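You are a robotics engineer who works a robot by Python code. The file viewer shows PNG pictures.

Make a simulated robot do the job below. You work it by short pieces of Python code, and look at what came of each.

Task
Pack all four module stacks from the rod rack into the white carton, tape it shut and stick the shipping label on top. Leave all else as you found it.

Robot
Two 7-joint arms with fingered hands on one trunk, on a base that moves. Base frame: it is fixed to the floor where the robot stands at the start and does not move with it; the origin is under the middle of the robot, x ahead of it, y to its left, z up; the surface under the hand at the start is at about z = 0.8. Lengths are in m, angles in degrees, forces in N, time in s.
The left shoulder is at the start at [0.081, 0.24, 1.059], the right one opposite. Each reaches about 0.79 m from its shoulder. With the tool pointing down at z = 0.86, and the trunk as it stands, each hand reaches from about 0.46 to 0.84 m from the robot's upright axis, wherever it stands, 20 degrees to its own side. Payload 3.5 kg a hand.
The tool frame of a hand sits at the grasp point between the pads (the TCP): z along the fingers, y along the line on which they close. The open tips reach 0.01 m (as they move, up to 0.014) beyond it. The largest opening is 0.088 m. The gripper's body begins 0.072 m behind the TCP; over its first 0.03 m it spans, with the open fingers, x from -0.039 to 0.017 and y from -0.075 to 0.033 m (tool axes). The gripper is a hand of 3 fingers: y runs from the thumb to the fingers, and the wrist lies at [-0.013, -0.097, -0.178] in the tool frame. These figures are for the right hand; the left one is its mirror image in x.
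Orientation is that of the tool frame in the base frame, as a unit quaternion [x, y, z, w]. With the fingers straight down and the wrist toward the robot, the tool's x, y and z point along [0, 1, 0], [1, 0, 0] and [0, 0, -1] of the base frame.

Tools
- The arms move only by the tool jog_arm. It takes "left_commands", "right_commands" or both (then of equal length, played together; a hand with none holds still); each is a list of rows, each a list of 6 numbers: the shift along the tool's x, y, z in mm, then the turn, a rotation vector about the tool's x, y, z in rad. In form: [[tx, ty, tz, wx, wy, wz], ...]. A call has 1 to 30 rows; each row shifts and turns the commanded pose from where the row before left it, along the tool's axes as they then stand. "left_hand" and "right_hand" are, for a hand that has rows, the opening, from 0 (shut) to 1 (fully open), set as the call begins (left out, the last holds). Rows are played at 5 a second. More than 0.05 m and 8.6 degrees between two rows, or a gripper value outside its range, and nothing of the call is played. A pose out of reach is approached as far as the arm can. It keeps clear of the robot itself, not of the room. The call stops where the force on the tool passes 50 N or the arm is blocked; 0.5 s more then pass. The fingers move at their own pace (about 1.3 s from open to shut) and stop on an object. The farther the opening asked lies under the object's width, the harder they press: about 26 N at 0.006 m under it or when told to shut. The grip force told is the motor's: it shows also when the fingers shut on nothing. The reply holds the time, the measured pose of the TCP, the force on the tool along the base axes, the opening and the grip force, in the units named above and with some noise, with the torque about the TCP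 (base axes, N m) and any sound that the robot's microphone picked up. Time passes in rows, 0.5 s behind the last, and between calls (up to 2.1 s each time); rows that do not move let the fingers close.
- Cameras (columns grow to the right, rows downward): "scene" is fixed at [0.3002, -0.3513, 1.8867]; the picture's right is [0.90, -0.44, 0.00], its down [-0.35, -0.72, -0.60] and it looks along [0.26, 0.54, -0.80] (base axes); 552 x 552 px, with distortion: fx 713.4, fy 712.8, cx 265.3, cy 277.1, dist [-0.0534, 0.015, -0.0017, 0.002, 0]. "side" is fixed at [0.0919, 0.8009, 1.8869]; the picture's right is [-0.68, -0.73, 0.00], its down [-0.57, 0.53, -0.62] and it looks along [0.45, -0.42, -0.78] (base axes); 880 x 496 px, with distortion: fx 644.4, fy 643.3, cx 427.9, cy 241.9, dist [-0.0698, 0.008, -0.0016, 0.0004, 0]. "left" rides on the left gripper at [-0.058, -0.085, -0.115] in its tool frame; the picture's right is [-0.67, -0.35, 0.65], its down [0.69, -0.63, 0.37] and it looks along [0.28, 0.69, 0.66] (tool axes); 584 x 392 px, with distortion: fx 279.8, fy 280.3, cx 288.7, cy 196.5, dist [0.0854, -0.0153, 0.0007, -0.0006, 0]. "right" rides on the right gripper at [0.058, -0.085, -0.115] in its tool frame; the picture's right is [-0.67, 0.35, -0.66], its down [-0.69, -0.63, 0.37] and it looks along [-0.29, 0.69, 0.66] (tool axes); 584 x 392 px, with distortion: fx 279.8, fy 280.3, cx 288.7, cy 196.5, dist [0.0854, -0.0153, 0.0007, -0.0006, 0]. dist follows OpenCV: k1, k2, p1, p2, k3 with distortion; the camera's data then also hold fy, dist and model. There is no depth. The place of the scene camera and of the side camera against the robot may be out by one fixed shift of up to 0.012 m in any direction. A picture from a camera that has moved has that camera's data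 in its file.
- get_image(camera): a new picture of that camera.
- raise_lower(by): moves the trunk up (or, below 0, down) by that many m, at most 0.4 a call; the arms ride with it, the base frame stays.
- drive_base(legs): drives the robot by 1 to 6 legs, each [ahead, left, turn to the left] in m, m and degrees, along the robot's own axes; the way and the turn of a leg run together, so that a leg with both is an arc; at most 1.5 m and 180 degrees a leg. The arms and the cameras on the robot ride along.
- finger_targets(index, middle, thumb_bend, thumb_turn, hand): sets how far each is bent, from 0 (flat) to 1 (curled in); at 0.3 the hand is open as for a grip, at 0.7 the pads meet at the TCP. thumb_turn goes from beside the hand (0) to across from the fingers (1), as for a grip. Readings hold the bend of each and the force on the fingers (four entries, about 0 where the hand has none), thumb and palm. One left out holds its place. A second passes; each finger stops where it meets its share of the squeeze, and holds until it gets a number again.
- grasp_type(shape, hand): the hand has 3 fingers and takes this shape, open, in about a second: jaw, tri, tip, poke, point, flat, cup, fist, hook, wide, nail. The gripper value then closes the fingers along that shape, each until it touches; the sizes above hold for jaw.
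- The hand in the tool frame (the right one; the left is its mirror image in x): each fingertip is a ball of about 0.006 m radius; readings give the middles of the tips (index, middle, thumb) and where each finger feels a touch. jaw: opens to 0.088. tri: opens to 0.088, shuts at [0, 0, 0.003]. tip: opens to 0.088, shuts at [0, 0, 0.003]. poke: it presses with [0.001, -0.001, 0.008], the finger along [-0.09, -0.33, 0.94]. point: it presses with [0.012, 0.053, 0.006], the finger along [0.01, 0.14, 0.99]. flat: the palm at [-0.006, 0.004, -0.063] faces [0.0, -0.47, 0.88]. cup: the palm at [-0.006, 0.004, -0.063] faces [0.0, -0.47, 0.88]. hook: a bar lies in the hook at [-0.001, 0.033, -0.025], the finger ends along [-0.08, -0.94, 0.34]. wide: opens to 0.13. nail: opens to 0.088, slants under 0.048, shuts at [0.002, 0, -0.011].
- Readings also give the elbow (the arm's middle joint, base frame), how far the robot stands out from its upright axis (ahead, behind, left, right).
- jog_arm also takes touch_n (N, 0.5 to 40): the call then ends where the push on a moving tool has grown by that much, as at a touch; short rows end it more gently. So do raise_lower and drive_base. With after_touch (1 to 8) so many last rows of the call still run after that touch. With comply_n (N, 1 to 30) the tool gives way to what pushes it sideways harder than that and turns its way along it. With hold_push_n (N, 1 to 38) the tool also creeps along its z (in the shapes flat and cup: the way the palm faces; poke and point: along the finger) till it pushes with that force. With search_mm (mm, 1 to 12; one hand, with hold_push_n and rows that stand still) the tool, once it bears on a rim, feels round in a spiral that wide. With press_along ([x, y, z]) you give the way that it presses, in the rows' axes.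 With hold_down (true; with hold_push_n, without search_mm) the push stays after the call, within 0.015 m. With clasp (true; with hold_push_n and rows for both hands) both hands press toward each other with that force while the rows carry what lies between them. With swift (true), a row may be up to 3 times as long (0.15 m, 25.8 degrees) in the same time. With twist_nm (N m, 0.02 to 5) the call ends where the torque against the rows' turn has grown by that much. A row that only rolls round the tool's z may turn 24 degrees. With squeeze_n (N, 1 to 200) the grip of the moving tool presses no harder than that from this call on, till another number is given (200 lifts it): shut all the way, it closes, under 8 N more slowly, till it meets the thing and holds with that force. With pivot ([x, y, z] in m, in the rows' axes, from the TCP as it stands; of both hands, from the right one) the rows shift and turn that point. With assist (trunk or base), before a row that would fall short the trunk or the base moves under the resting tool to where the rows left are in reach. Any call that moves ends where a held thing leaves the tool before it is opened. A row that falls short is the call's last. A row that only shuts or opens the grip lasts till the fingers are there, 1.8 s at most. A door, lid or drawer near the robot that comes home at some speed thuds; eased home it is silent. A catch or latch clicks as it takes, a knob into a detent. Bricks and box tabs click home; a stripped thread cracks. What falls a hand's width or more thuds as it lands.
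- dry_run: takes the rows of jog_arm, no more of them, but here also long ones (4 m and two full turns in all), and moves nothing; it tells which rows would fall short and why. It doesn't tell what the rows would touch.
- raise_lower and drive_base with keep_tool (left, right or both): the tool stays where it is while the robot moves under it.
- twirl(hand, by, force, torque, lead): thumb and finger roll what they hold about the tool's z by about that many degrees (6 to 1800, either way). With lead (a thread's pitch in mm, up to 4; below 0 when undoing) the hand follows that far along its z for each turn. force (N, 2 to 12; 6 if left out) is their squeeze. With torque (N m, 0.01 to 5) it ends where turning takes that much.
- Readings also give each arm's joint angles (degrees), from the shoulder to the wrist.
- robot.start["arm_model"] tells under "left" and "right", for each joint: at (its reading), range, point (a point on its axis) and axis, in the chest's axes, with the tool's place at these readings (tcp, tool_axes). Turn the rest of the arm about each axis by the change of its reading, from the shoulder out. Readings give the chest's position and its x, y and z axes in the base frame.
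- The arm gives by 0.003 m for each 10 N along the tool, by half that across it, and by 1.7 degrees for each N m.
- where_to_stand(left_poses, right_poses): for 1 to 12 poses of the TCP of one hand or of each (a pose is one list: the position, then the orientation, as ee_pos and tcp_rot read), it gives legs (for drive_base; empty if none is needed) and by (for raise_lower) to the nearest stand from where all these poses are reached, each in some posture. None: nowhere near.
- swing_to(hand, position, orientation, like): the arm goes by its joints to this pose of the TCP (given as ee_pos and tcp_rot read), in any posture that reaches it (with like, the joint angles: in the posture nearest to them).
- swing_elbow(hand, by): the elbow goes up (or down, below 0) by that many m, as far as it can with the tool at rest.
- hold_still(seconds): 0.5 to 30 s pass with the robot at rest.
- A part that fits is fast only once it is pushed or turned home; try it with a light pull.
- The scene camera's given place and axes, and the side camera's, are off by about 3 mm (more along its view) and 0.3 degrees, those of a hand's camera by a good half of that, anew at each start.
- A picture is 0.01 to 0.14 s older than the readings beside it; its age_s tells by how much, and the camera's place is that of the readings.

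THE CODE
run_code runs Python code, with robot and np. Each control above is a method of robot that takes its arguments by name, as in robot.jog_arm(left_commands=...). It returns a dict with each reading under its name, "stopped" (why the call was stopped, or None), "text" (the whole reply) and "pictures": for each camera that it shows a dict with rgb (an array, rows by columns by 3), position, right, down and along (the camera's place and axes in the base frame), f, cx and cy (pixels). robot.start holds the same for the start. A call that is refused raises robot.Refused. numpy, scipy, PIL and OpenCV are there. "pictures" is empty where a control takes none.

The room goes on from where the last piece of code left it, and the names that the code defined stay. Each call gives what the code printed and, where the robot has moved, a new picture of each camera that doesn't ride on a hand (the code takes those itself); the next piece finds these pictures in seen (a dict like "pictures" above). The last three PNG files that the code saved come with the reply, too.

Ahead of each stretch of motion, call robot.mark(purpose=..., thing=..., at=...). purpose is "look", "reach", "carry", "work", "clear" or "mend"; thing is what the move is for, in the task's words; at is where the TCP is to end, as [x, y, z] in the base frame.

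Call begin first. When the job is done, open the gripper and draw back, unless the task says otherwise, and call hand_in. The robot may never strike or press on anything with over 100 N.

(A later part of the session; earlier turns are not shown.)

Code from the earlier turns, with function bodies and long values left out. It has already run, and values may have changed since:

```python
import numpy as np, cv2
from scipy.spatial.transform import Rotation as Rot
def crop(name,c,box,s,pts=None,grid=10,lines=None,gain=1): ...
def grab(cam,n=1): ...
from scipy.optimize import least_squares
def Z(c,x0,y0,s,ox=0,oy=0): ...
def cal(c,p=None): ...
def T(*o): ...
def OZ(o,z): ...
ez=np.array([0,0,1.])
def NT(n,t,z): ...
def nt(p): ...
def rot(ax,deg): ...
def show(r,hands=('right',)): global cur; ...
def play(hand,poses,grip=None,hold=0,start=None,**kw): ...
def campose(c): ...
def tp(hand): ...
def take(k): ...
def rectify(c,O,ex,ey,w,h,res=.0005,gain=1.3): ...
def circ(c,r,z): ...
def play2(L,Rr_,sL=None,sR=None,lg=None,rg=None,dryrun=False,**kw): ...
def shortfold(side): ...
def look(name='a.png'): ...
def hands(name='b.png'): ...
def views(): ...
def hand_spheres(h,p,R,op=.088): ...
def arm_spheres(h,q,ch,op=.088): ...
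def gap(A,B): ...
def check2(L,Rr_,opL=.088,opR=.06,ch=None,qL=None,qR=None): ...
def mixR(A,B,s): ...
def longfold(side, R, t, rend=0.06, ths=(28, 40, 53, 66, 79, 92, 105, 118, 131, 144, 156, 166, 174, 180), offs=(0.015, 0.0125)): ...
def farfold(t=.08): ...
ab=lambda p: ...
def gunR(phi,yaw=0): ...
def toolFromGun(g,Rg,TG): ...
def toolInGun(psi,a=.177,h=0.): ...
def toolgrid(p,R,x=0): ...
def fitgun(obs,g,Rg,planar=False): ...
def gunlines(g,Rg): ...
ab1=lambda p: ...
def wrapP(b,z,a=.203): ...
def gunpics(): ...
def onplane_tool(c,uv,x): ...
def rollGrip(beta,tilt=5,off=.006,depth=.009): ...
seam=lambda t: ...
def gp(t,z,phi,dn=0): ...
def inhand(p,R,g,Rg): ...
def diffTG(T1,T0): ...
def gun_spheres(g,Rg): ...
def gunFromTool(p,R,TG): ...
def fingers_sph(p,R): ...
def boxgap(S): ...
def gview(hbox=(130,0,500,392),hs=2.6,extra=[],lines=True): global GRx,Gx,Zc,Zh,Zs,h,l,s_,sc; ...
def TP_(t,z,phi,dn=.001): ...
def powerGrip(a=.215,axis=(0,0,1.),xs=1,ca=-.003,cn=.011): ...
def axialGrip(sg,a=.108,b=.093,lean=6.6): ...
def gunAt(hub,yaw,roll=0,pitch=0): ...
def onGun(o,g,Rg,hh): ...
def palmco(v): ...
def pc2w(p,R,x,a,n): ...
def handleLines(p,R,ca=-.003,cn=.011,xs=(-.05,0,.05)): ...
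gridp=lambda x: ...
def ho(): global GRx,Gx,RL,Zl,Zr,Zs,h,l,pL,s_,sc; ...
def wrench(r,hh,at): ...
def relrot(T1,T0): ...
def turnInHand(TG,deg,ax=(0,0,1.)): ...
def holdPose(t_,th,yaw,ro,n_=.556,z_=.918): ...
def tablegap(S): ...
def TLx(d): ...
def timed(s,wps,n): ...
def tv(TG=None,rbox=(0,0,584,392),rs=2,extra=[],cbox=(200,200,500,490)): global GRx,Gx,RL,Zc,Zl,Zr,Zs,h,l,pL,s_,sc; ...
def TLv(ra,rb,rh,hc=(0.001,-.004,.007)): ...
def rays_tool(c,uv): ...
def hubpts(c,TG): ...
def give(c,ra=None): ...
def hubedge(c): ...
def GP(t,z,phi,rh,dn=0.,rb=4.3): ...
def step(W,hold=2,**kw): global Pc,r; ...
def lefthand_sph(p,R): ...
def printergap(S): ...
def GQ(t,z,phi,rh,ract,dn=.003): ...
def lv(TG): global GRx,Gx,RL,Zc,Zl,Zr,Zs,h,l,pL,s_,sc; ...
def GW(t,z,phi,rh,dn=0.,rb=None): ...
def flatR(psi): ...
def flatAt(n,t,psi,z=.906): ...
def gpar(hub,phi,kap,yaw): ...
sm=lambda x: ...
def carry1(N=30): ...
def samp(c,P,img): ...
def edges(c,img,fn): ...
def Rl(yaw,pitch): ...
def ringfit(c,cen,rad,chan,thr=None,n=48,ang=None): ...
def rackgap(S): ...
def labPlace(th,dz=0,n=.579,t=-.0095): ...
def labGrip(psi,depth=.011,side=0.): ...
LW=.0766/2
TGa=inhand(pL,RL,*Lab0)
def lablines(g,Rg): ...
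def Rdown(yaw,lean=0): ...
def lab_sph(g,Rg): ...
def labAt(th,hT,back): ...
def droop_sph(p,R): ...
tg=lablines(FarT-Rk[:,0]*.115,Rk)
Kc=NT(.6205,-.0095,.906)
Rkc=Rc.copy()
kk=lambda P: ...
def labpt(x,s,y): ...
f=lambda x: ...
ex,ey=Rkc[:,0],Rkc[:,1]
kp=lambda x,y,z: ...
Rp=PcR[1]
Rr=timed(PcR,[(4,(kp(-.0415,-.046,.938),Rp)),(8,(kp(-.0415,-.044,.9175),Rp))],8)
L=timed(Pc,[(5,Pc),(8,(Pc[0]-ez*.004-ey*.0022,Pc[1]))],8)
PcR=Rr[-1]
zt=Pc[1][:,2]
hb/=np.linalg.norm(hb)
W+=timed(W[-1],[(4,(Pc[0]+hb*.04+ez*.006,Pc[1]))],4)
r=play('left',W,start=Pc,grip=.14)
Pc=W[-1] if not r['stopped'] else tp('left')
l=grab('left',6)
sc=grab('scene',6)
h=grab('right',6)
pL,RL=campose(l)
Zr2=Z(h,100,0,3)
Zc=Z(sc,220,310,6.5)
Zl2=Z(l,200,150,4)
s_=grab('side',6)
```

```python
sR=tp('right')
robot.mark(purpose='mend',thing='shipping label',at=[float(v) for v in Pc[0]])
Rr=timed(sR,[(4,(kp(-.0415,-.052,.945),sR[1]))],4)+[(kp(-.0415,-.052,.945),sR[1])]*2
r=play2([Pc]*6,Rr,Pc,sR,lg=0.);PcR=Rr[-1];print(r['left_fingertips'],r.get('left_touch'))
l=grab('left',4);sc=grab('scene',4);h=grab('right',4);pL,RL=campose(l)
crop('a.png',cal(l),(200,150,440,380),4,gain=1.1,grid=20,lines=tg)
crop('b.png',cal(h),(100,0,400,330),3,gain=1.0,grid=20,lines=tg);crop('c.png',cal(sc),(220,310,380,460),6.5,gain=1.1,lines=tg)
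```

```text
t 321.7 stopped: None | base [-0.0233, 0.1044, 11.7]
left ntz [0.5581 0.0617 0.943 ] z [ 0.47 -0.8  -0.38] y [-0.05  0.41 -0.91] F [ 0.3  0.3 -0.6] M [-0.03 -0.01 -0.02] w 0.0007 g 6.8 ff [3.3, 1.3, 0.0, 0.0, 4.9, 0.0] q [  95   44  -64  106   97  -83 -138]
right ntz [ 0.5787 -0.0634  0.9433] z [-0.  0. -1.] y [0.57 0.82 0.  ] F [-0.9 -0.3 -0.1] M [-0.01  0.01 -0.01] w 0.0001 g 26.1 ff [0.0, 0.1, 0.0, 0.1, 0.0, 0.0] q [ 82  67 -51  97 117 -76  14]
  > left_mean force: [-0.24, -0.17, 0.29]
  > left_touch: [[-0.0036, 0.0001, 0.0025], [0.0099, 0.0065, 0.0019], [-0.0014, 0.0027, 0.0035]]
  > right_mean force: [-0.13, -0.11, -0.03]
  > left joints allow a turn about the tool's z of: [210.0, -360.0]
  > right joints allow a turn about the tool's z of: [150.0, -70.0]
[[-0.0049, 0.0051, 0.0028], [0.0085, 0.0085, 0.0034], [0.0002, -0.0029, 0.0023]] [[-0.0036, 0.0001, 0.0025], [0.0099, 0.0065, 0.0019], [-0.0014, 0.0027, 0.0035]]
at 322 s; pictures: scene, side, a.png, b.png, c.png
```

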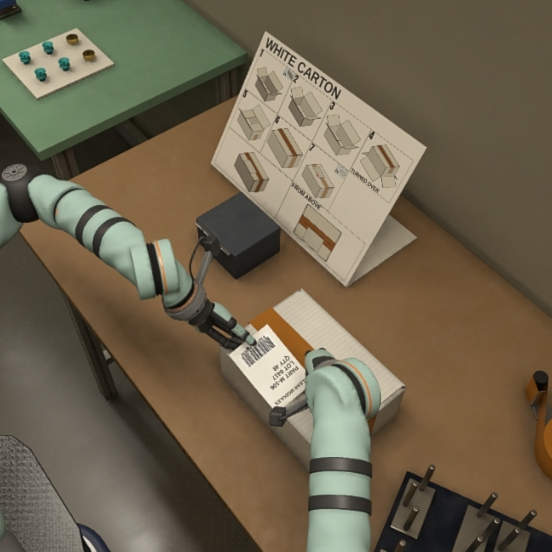

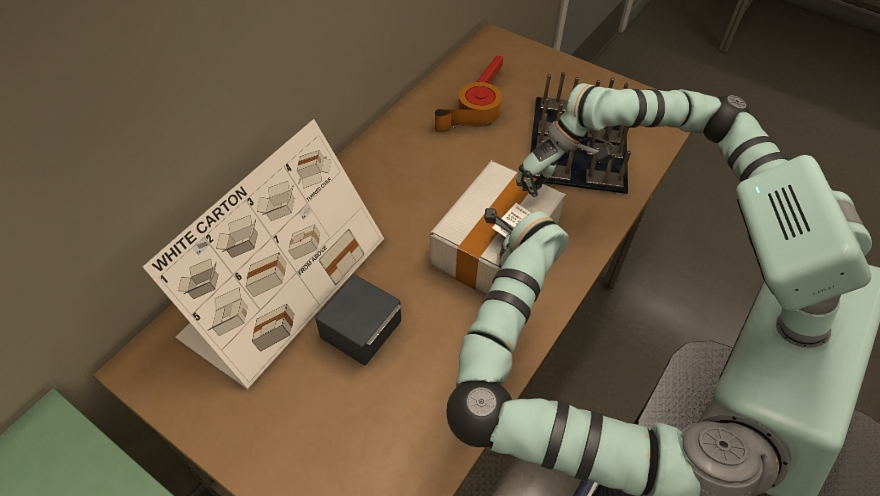

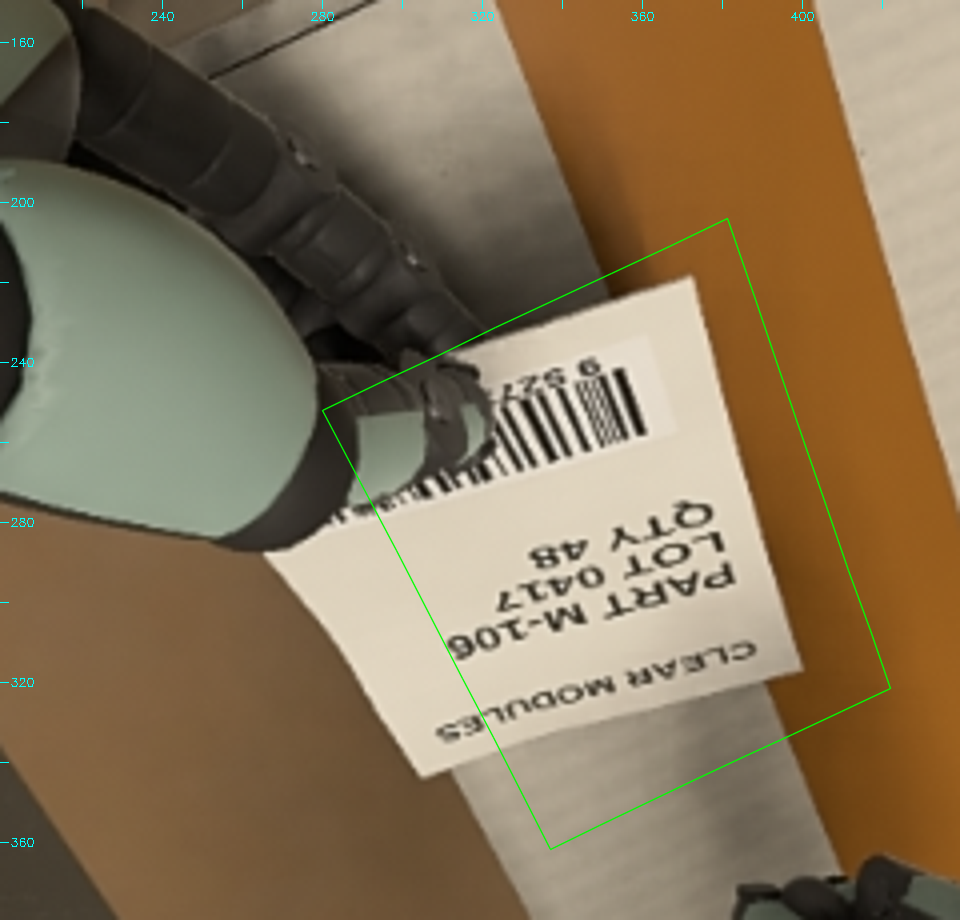

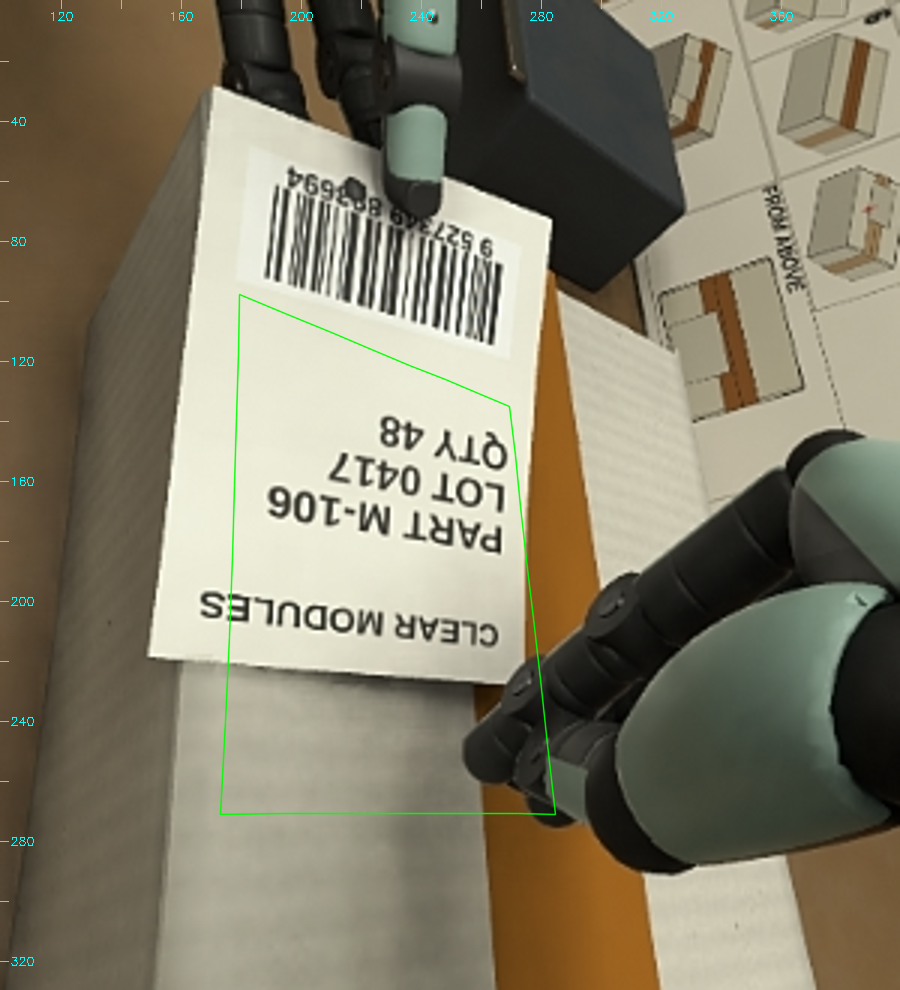

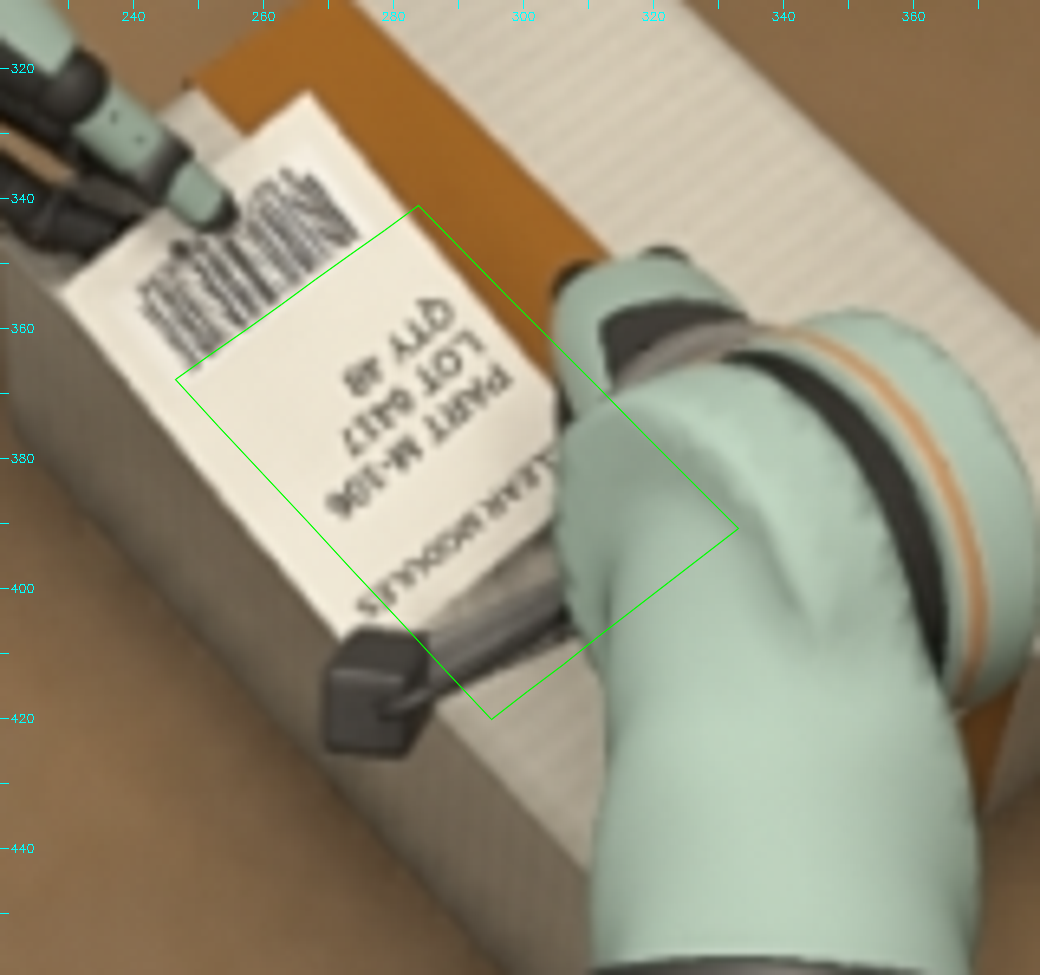

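```python
Pback=(NT(.5767,.031,.958),Pc[1])
W=timed(Pc,[(2,(Pc[0]+ez*.016+ex*.003-ey*.003,Pc[1])),(6,Pback)],6)
robot.mark(purpose='mend',thing='shipping label',at=[float(v) for v in Pback[0]])
r=play('left',W,start=Pc,hold=0);Pc=W[-1];print(r['left_fingertips'],r.get('left_touch'))
l=grab('left',4);sc=grab('scene',4);h=grab('right',4);pL,RL=campose(l)
crop('a.png',cal(l),(200,150,440,380),4,gain=1.1,grid=20,lines=tg)
crop('b.png',cal(h),(100,0,400,330),3,gain=1.0,grid=20,lines=tg);crop('c.png',cal(sc),(220,310,380,460),6.5,gain=1.1,lines=tg)
```

```text
t 323.8 stopped: None | base [-0.0233, 0.1043, 11.7]
left ntz [0.5775 0.028  0.9582] z [ 0.47 -0.8  -0.38] y [-0.05  0.41 -0.91] F [-1.4 -0.2 -0.5] M [0.02 0.04 0.  ] w 0.0005 g 7.3 ff [3.3, 1.1, 0.0, 0.0, 5.0, 0.0] q [  99   38  -64   96   99  -84 -140]
  > left_touch: [[-0.0031, 0.0015, 0.0029], [0.0097, 0.0052, 0.0016], [-0.001, 0.0024, 0.0029]]
  > left joints allow a turn about the tool's z of: [230.0, -360.0]
[[-0.0049, 0.0051, 0.0028], [0.0085, 0.0085, 0.0034], [0.0002, -0.0029, 0.0023]] [[-0.0031, 0.0015, 0.0029], [0.0097, 0.0052, 0.0016], [-0.001, 0.0024, 0.0029]]
at 324 s; pictures: scene, side, a.png, b.png, c.png
```

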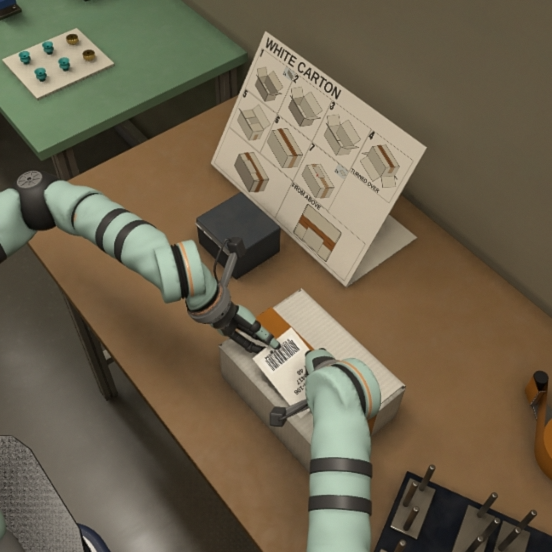

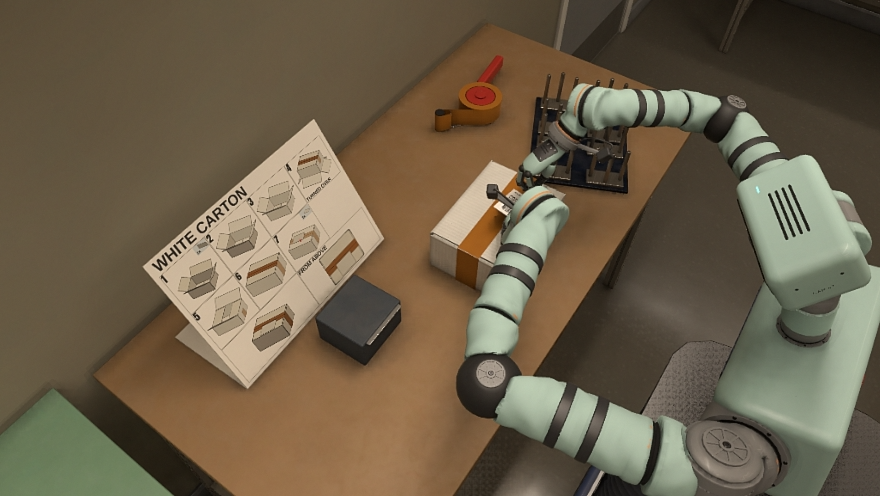

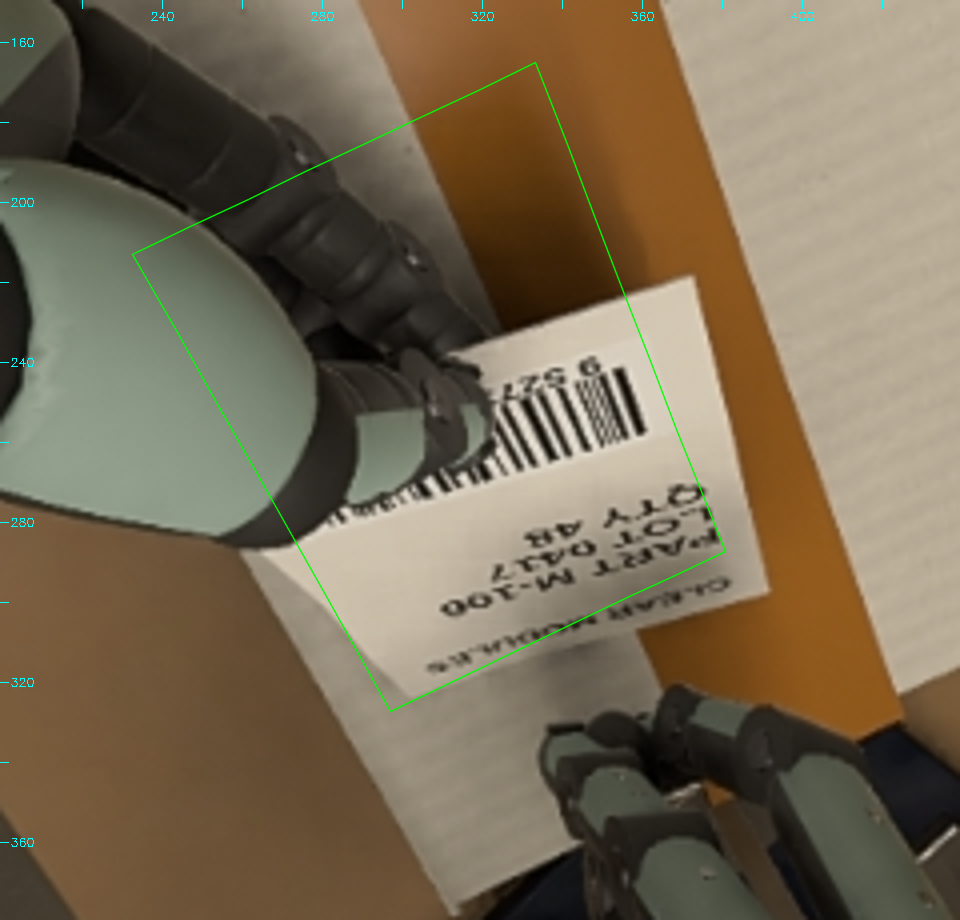

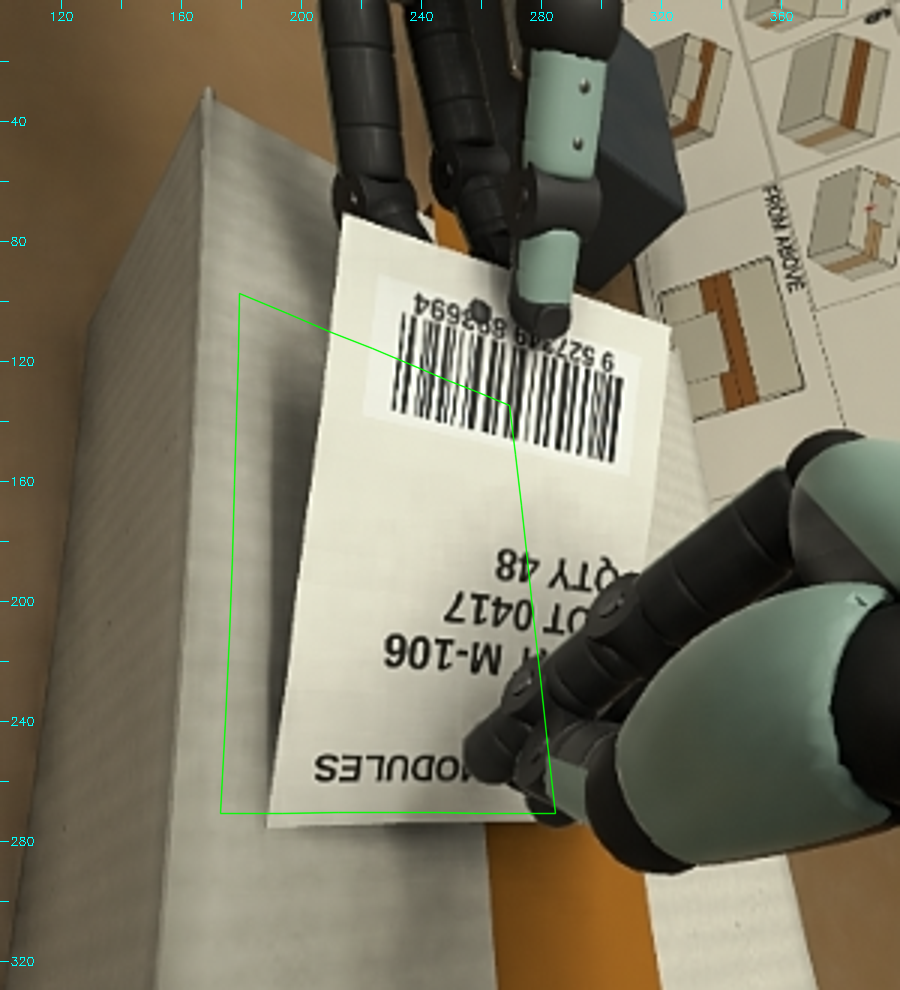

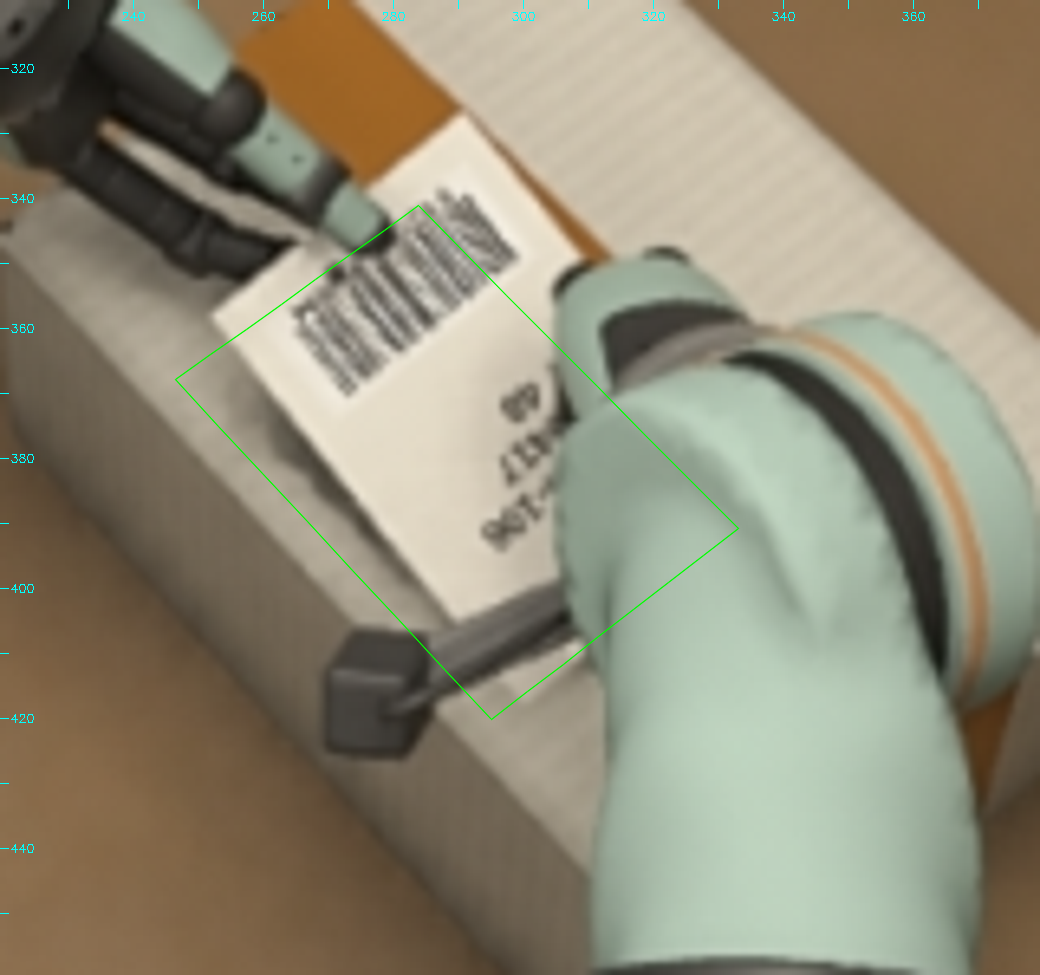

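```python
Zr2=Z(h,100,0,3);Zc=Z(sc,220,310,6.5);Zl2=Z(l,200,150,4)
C={}
for nm,o in [('NL',(Zr2(671,327),Zc(462,111),Zl2(694,276))),('NR',(Zr2(344,211),Zc(211,317))),('FR',(Zr2(268,828),Zl2(408,697),Zc(523,700)))]:
    P,e=T(*o);C[nm]=P;print(nm,kk(P),e,'tool',(RL.T@(P-pL)).round(4))
gx=gunFromTool(pL,RL,TGa)
obs=[(Zr2(344,211),0,-LW),(Zr2(671,327),0,LW),(Zr2(268,828),.115,-LW),(Zl2(694,276),0,LW),(Zl2(771,590),.115,LW),(Zl2(408,697),.115,-LW),(Zc(211,317),0,-LW),(Zc(462,111),0,LW),(Zc(523,700),.115,-LW)]
sol=least_squares(f,np.array([0,0,0,0,0,0,.1,.04])+1e-4,x_scale=.01);x=sol.x;print(np.round(sol.fun,1),np.degrees(x[3:]).round(1),x[:3])
for nm,s,y in[('NR',0,-LW),('NL',0,LW),('FR',.115,-LW),('FL',.115,LW)]: print(nm,kk(labpt(x,s,y)))
gN=(gx[0]+x[:3],Rot.from_rotvec(x[3:6]).as_matrix()@gx[1]);print((Rkc.T@gN[1]).round(3));print('tcp',kk(pL))
crop('a.png',cal(h),(235,80,300,125),15,gain=1.5,grid=10)
```

```text
NL [-0.0045  0.0442  0.0594] [0.0014, 0.0012, 0.0021] tool [-0.0373 -0.0083  0.0116]
NR [-0.0776  0.0465  0.0435] [0.0002, 0.0002] tool [ 0.0296  0.0097 -0.0164]
FR [-0.0726 -0.0575 -0.0003] [0.0019, 0.0032, 0.0016] tool [0.075  0.0072 0.087 ]
[-2.2 -1.8 -2.4  0.4 -3.1 -1.4  3.9 -0.3  3.  -1.5  3.8  0.9 -0.   1.2  0.   1.4 -0.6  1.3 -0. ] [-12.9 -14.7  -1.2  21.8   7.6] [ 0.0012 -0.0029 -0.0048]
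NR [-0.08    0.0438  0.0461]
NL [-0.0044  0.0436  0.0582]
FR [-0.0729 -0.0581 -0.0005]
FL [ 0.0028 -0.0583  0.0115]
[[ 0.019  0.988 -0.156]
 [-0.991 -0.003 -0.134]
 [-0.133  0.157  0.979]]
tcp [-0.0434  0.0415  0.0506]
at 324 s; pictures: a.png
```

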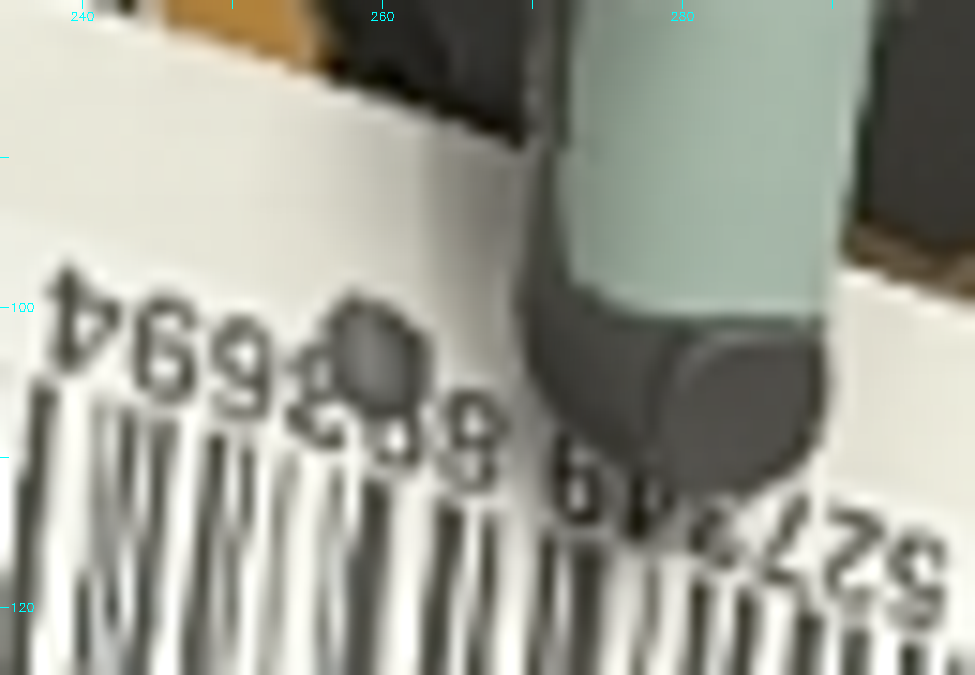

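```python
pL,RL=tp('left');print(nt(Pc[0]-pL))
R1=rot(ey,9)@Pc[1];p1=Pc[0]
L=timed(Pc,[(3,(p1-ez*.003,R1)),(7,(p1-ez*.017+ey*.003,R1))],7)
print([boxgap(hand_spheres('left',*w,0)) for w in L])
robot.mark(purpose='mend',thing='shipping label',at=[float(v) for v in L[-1][0]])
r=play('left',L,start=Pc,hold=0);Pc=L[-1];print(r['left_fingertips'],r.get('left_touch'))
l=grab('left',4);sc=grab('scene',4);h=grab('right',4);pL,RL=campose(l)
crop('a.png',cal(l),(200,150,440,380),4,gain=1.1,grid=20,lines=tg)
crop('b.png',cal(h),(100,0,400,330),3,gain=1.0,grid=20,lines=tg);crop('c.png',cal(sc),(220,310,380,460),6.5,gain=1.1,lines=tg)
```

```text
[0.0008 0.0003 0.0014]
[0.0265, 0.0267, 0.0258, 0.0235, 0.0202, 0.0167, 0.0132]
t 325.5 stopped: None | base [-0.0233, 0.1043, 11.7]
left ntz [0.5772 0.0325 0.9429] z [ 0.4  -0.8  -0.44] y [-0.18  0.4  -0.9 ] F [0.7 0.1 1. ] M [ 0.01 -0.02 -0.02] w 0.0005 g 7.0 ff [3.2, 1.2, 0.0, 0.1, 5.0, 0.0] q [  98   37  -64   91  108  -86 -144]
  > left_touch: [[-0.004, 0.0004, 0.003], [0.0097, 0.005, 0.0009], [-0.0008, 0.0021, 0.0026]]
  > left joints allow a turn about the tool's z of: [300.0, -360.0]
[[-0.0049, 0.0051, 0.0028], [0.0085, 0.0085, 0.0034], [0.0002, -0.0029, 0.0023]] [[-0.004, 0.0004, 0.003], [0.0097, 0.005, 0.0009], [-0.0008, 0.0021, 0.0026]]
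at 326 s; pictures: scene, side, a.png, b.png, c.png
```

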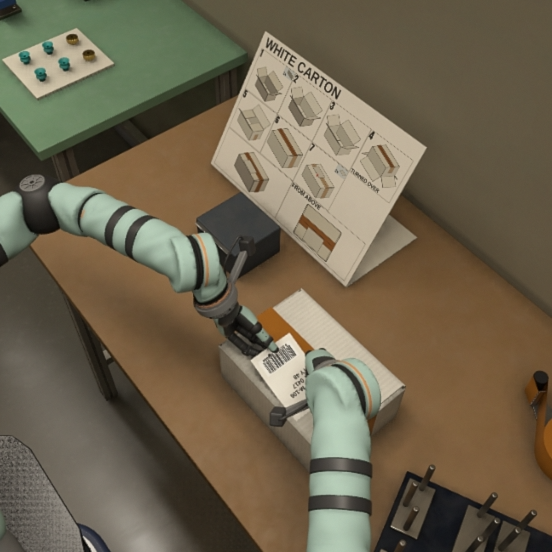

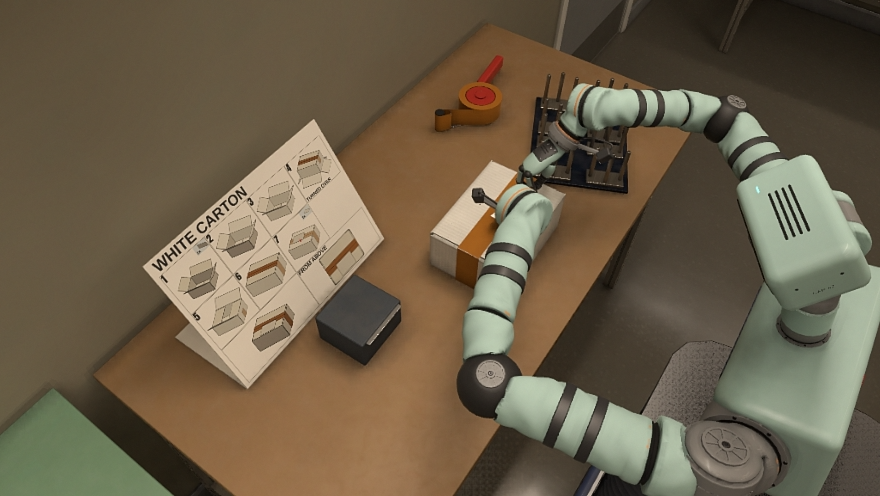

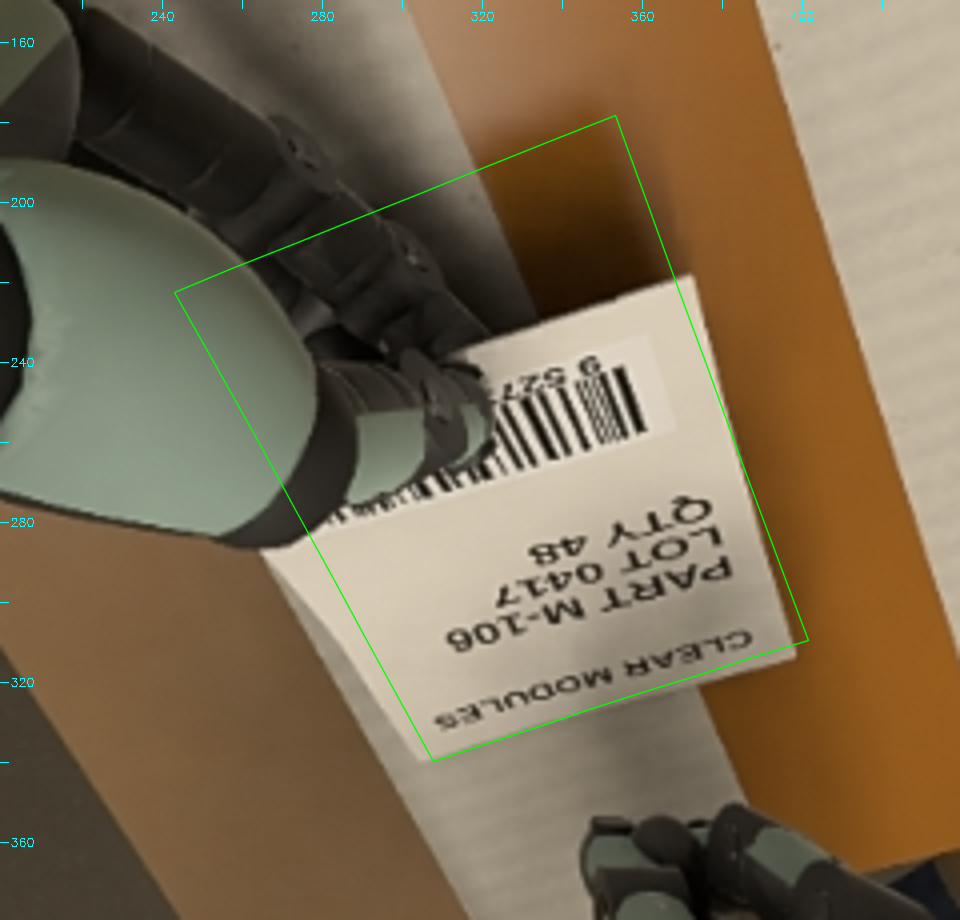

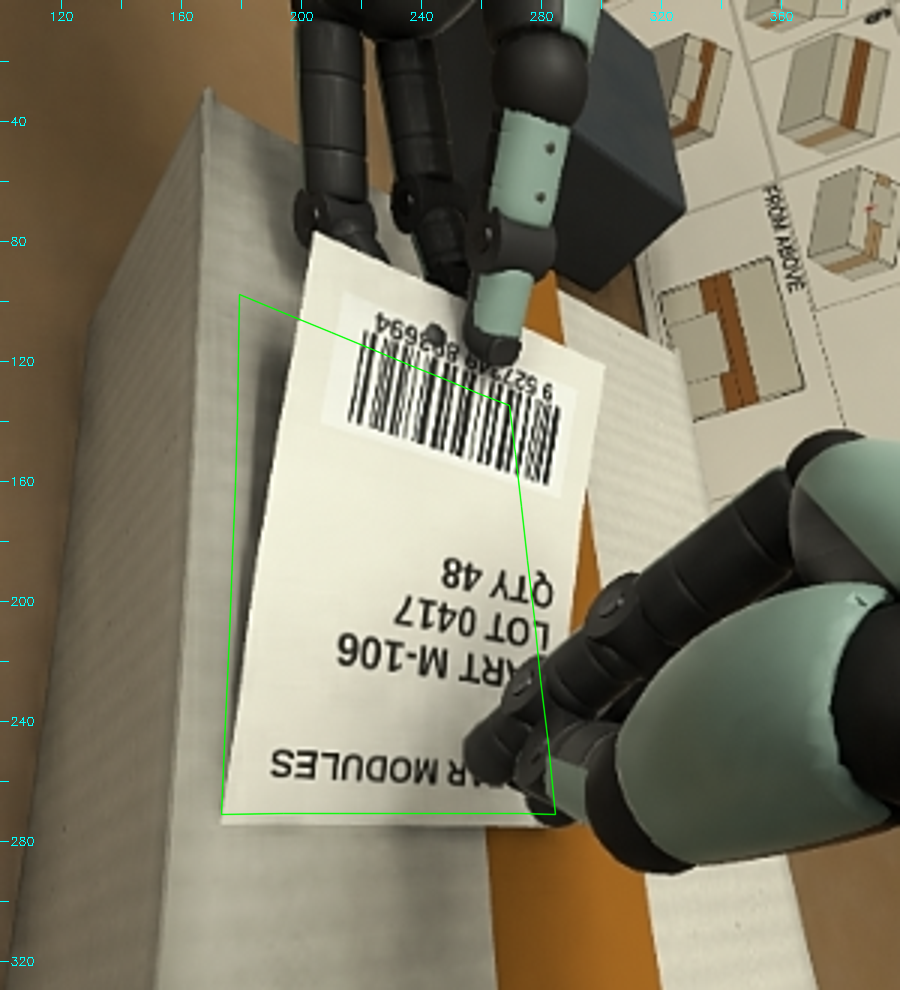

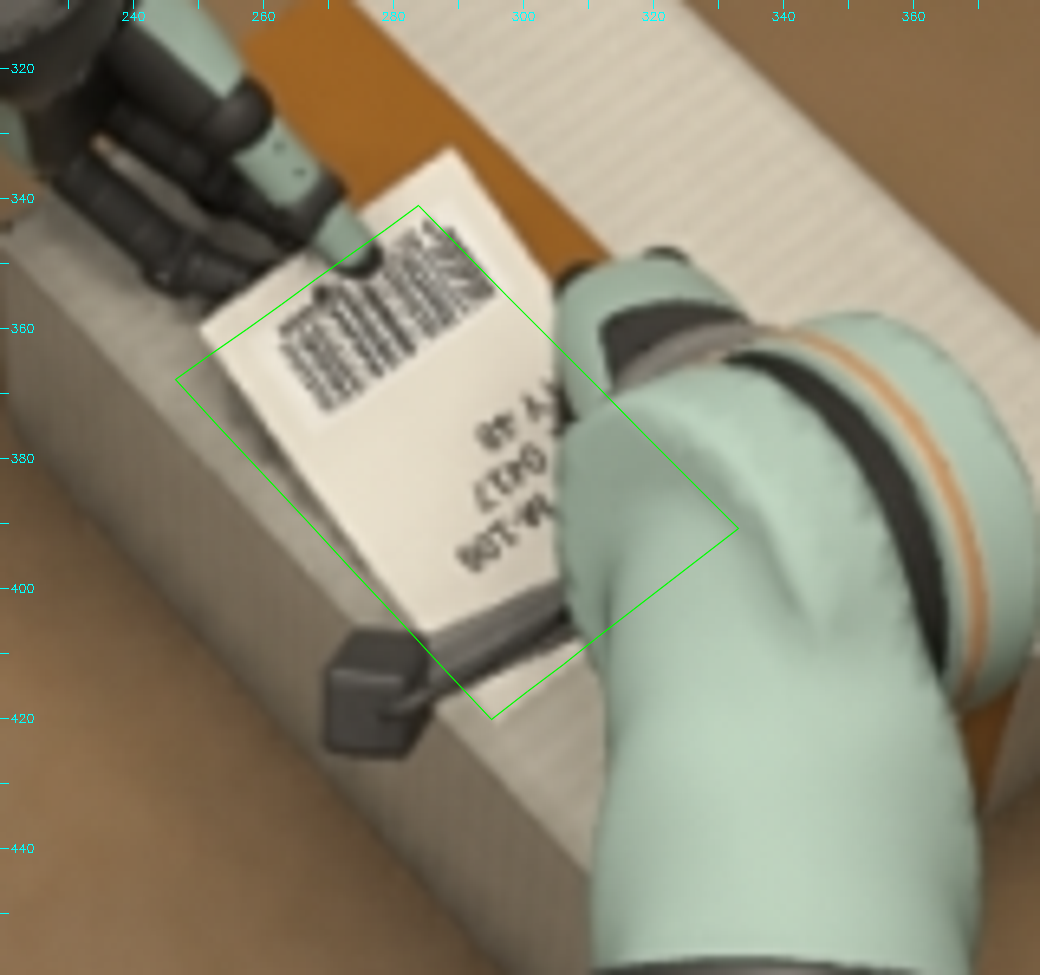

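```python
Rr=timed(PcR,[(5,(kp(-.0415,-.039,.9165),Rp))],5)
L=timed(Pc,[(1.5,Pc),(5,(Pc[0]-ez*.005-ey*.001,Pc[1]))],5)
robot.mark(purpose='work',thing='press the shipping label on',at=[float(v) for v in Rr[-1][0]])
r=play2(L,Rr,Pc,PcR);Pc=L[-1];PcR=Rr[-1]
if not r['stopped']:
    r=show(robot.jog_arm(right_commands=[[0.]*6]*4,hold_push_n=12,hold_down=True),('right','left'))
    robot.mark(purpose='clear',thing='shipping label',at=[float(v) for v in Pc[0]+ey*.04])
    r=show(robot.jog_arm(left_commands=[[0.]*6],left_hand=.16),('left','right'));print(r['left_fingertips'])
l=grab('left',4);sc=grab('scene',4);h=grab('right',4);pL,RL=campose(l)
crop('a.png',cal(l),(200,150,440,380),4,gain=1.1,grid=20,lines=tg)
crop('b.png',cal(h),(100,0,400,330),3,gain=1.0,grid=20,lines=tg);crop('c.png',cal(sc),(220,310,380,460),6.5,gain=1.1,lines=tg)
```

```text
t 326.9 stopped: None | base [-0.0233, 0.1043, 11.7]
left ntz [0.578  0.0331 0.9371] z [ 0.4  -0.8  -0.45] y [-0.18  0.41 -0.89] F [-0.1 -0.3 -0.2] M [-0.02  0.    0.02] w 0.0 g 7.8 ff [3.4, 1.3, 0.1, 0.0, 5.0, 0.0] q [  97   36  -64   91  107  -85 -144]
right ntz [ 0.5801 -0.0507  0.9139] z [-0.   -0.01 -1.  ] y [ 0.57  0.82 -0.01] F [ 0.9 -0.6  1.1] M [-0.05 -0.04  0.  ] w 0.0001 g 25.6 ff [0.0, 0.0, 0.0, 0.0, 0.1, 0.1] q [ 80  65 -52  98 111 -73  15]
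  > left_touch: [[-0.0038, 0.0015, 0.0027], [0.0095, 0.0047, 0.0023], [-0.0009, 0.0017, 0.0024]]
  > left joints allow a turn about the tool's z of: [300.0, -360.0]
  > right joints allow a turn about the tool's z of: [120.0, -80.0]
t 327.9 stopped: None | base [-0.0232, 0.1043, 11.7]
right ntz [ 0.5802 -0.0503  0.9135] z [ 0.   -0.01 -1.  ] y [ 0.57  0.82 -0.01] F [ 2.   0.1 13. ] M [0.   0.   0.02] w 0.0001 g 26.6 ff [0.1, 0.1, 0.0, 0.0, 0.0, 0.0] q [ 80  65 -52  98 111 -73  15]
left ntz [0.5778 0.0331 0.9371] z [ 0.4  -0.8  -0.44] y [-0.18  0.4  -0.9 ] F [ 1.5  0.1 -0.2] M [0. 0. 0.] w 0.0 g 6.9 ff [3.5, 1.5, 0.0, 0.1, 5.0, 0.0] q [  97   36  -64   90  107  -85 -145]
  > left_mean force: [0.57, 0.21, 0.06]
  > left_touch: [[-0.0037, 0.0009, 0.0033], [0.0102, 0.0043, 0.0024], [-0.0011, 0.0006, 0.003]]
  > right_mean force: [0.69, -0.29, 9.64]
  > right_still pressing with: 12
  > right joints allow a turn about the tool's z of: [120.0, -80.0]
t 329.4 stopped: None | base [-0.0233, 0.1044, 11.7]
left ntz [0.5779 0.0331 0.9373] z [ 0.4  -0.8  -0.44] y [-0.18  0.4  -0.9 ] F [ 1.2 -0.2 -0.1] M [-0.01 -0.02  0.03] w 0.0182 g 0.0 ff [0.0, 0.3, 0.0, 0.1, 0.1, 0.0] q [  97   36  -64   90  107  -85 -144]
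right ntz [ 0.5801 -0.0504  0.9135] z [ 0.   -0.01 -1.  ] y [ 0.57  0.82 -0.01] F [ 2.  -0.4 13.1] M [-0.03  0.02  0.  ] w 0.0001 g 26.1 ff [0.0, 0.0, 0.0, 0.1, 0.1, 0.0] q [ 80  65 -52  98 111 -73  15]
  > left_mean force: [1.04, 0.03, -0.05]
  > left_touch: [-, [0.0102, 0.0123, 0.0023], -]
  > right_mean force: [1.33, 0.05, 13.02]
  > right_still pressing with: 12
  > left joints allow a turn about the tool's z of: [300.0, -360.0]
[[-0.0054, 0.0158, 0.0029], [0.0091, 0.017, 0.0029], [-0.0008, -0.0136, 0.0022]]
at 329 s; pictures: scene, side, a.png, b.png, c.png
```

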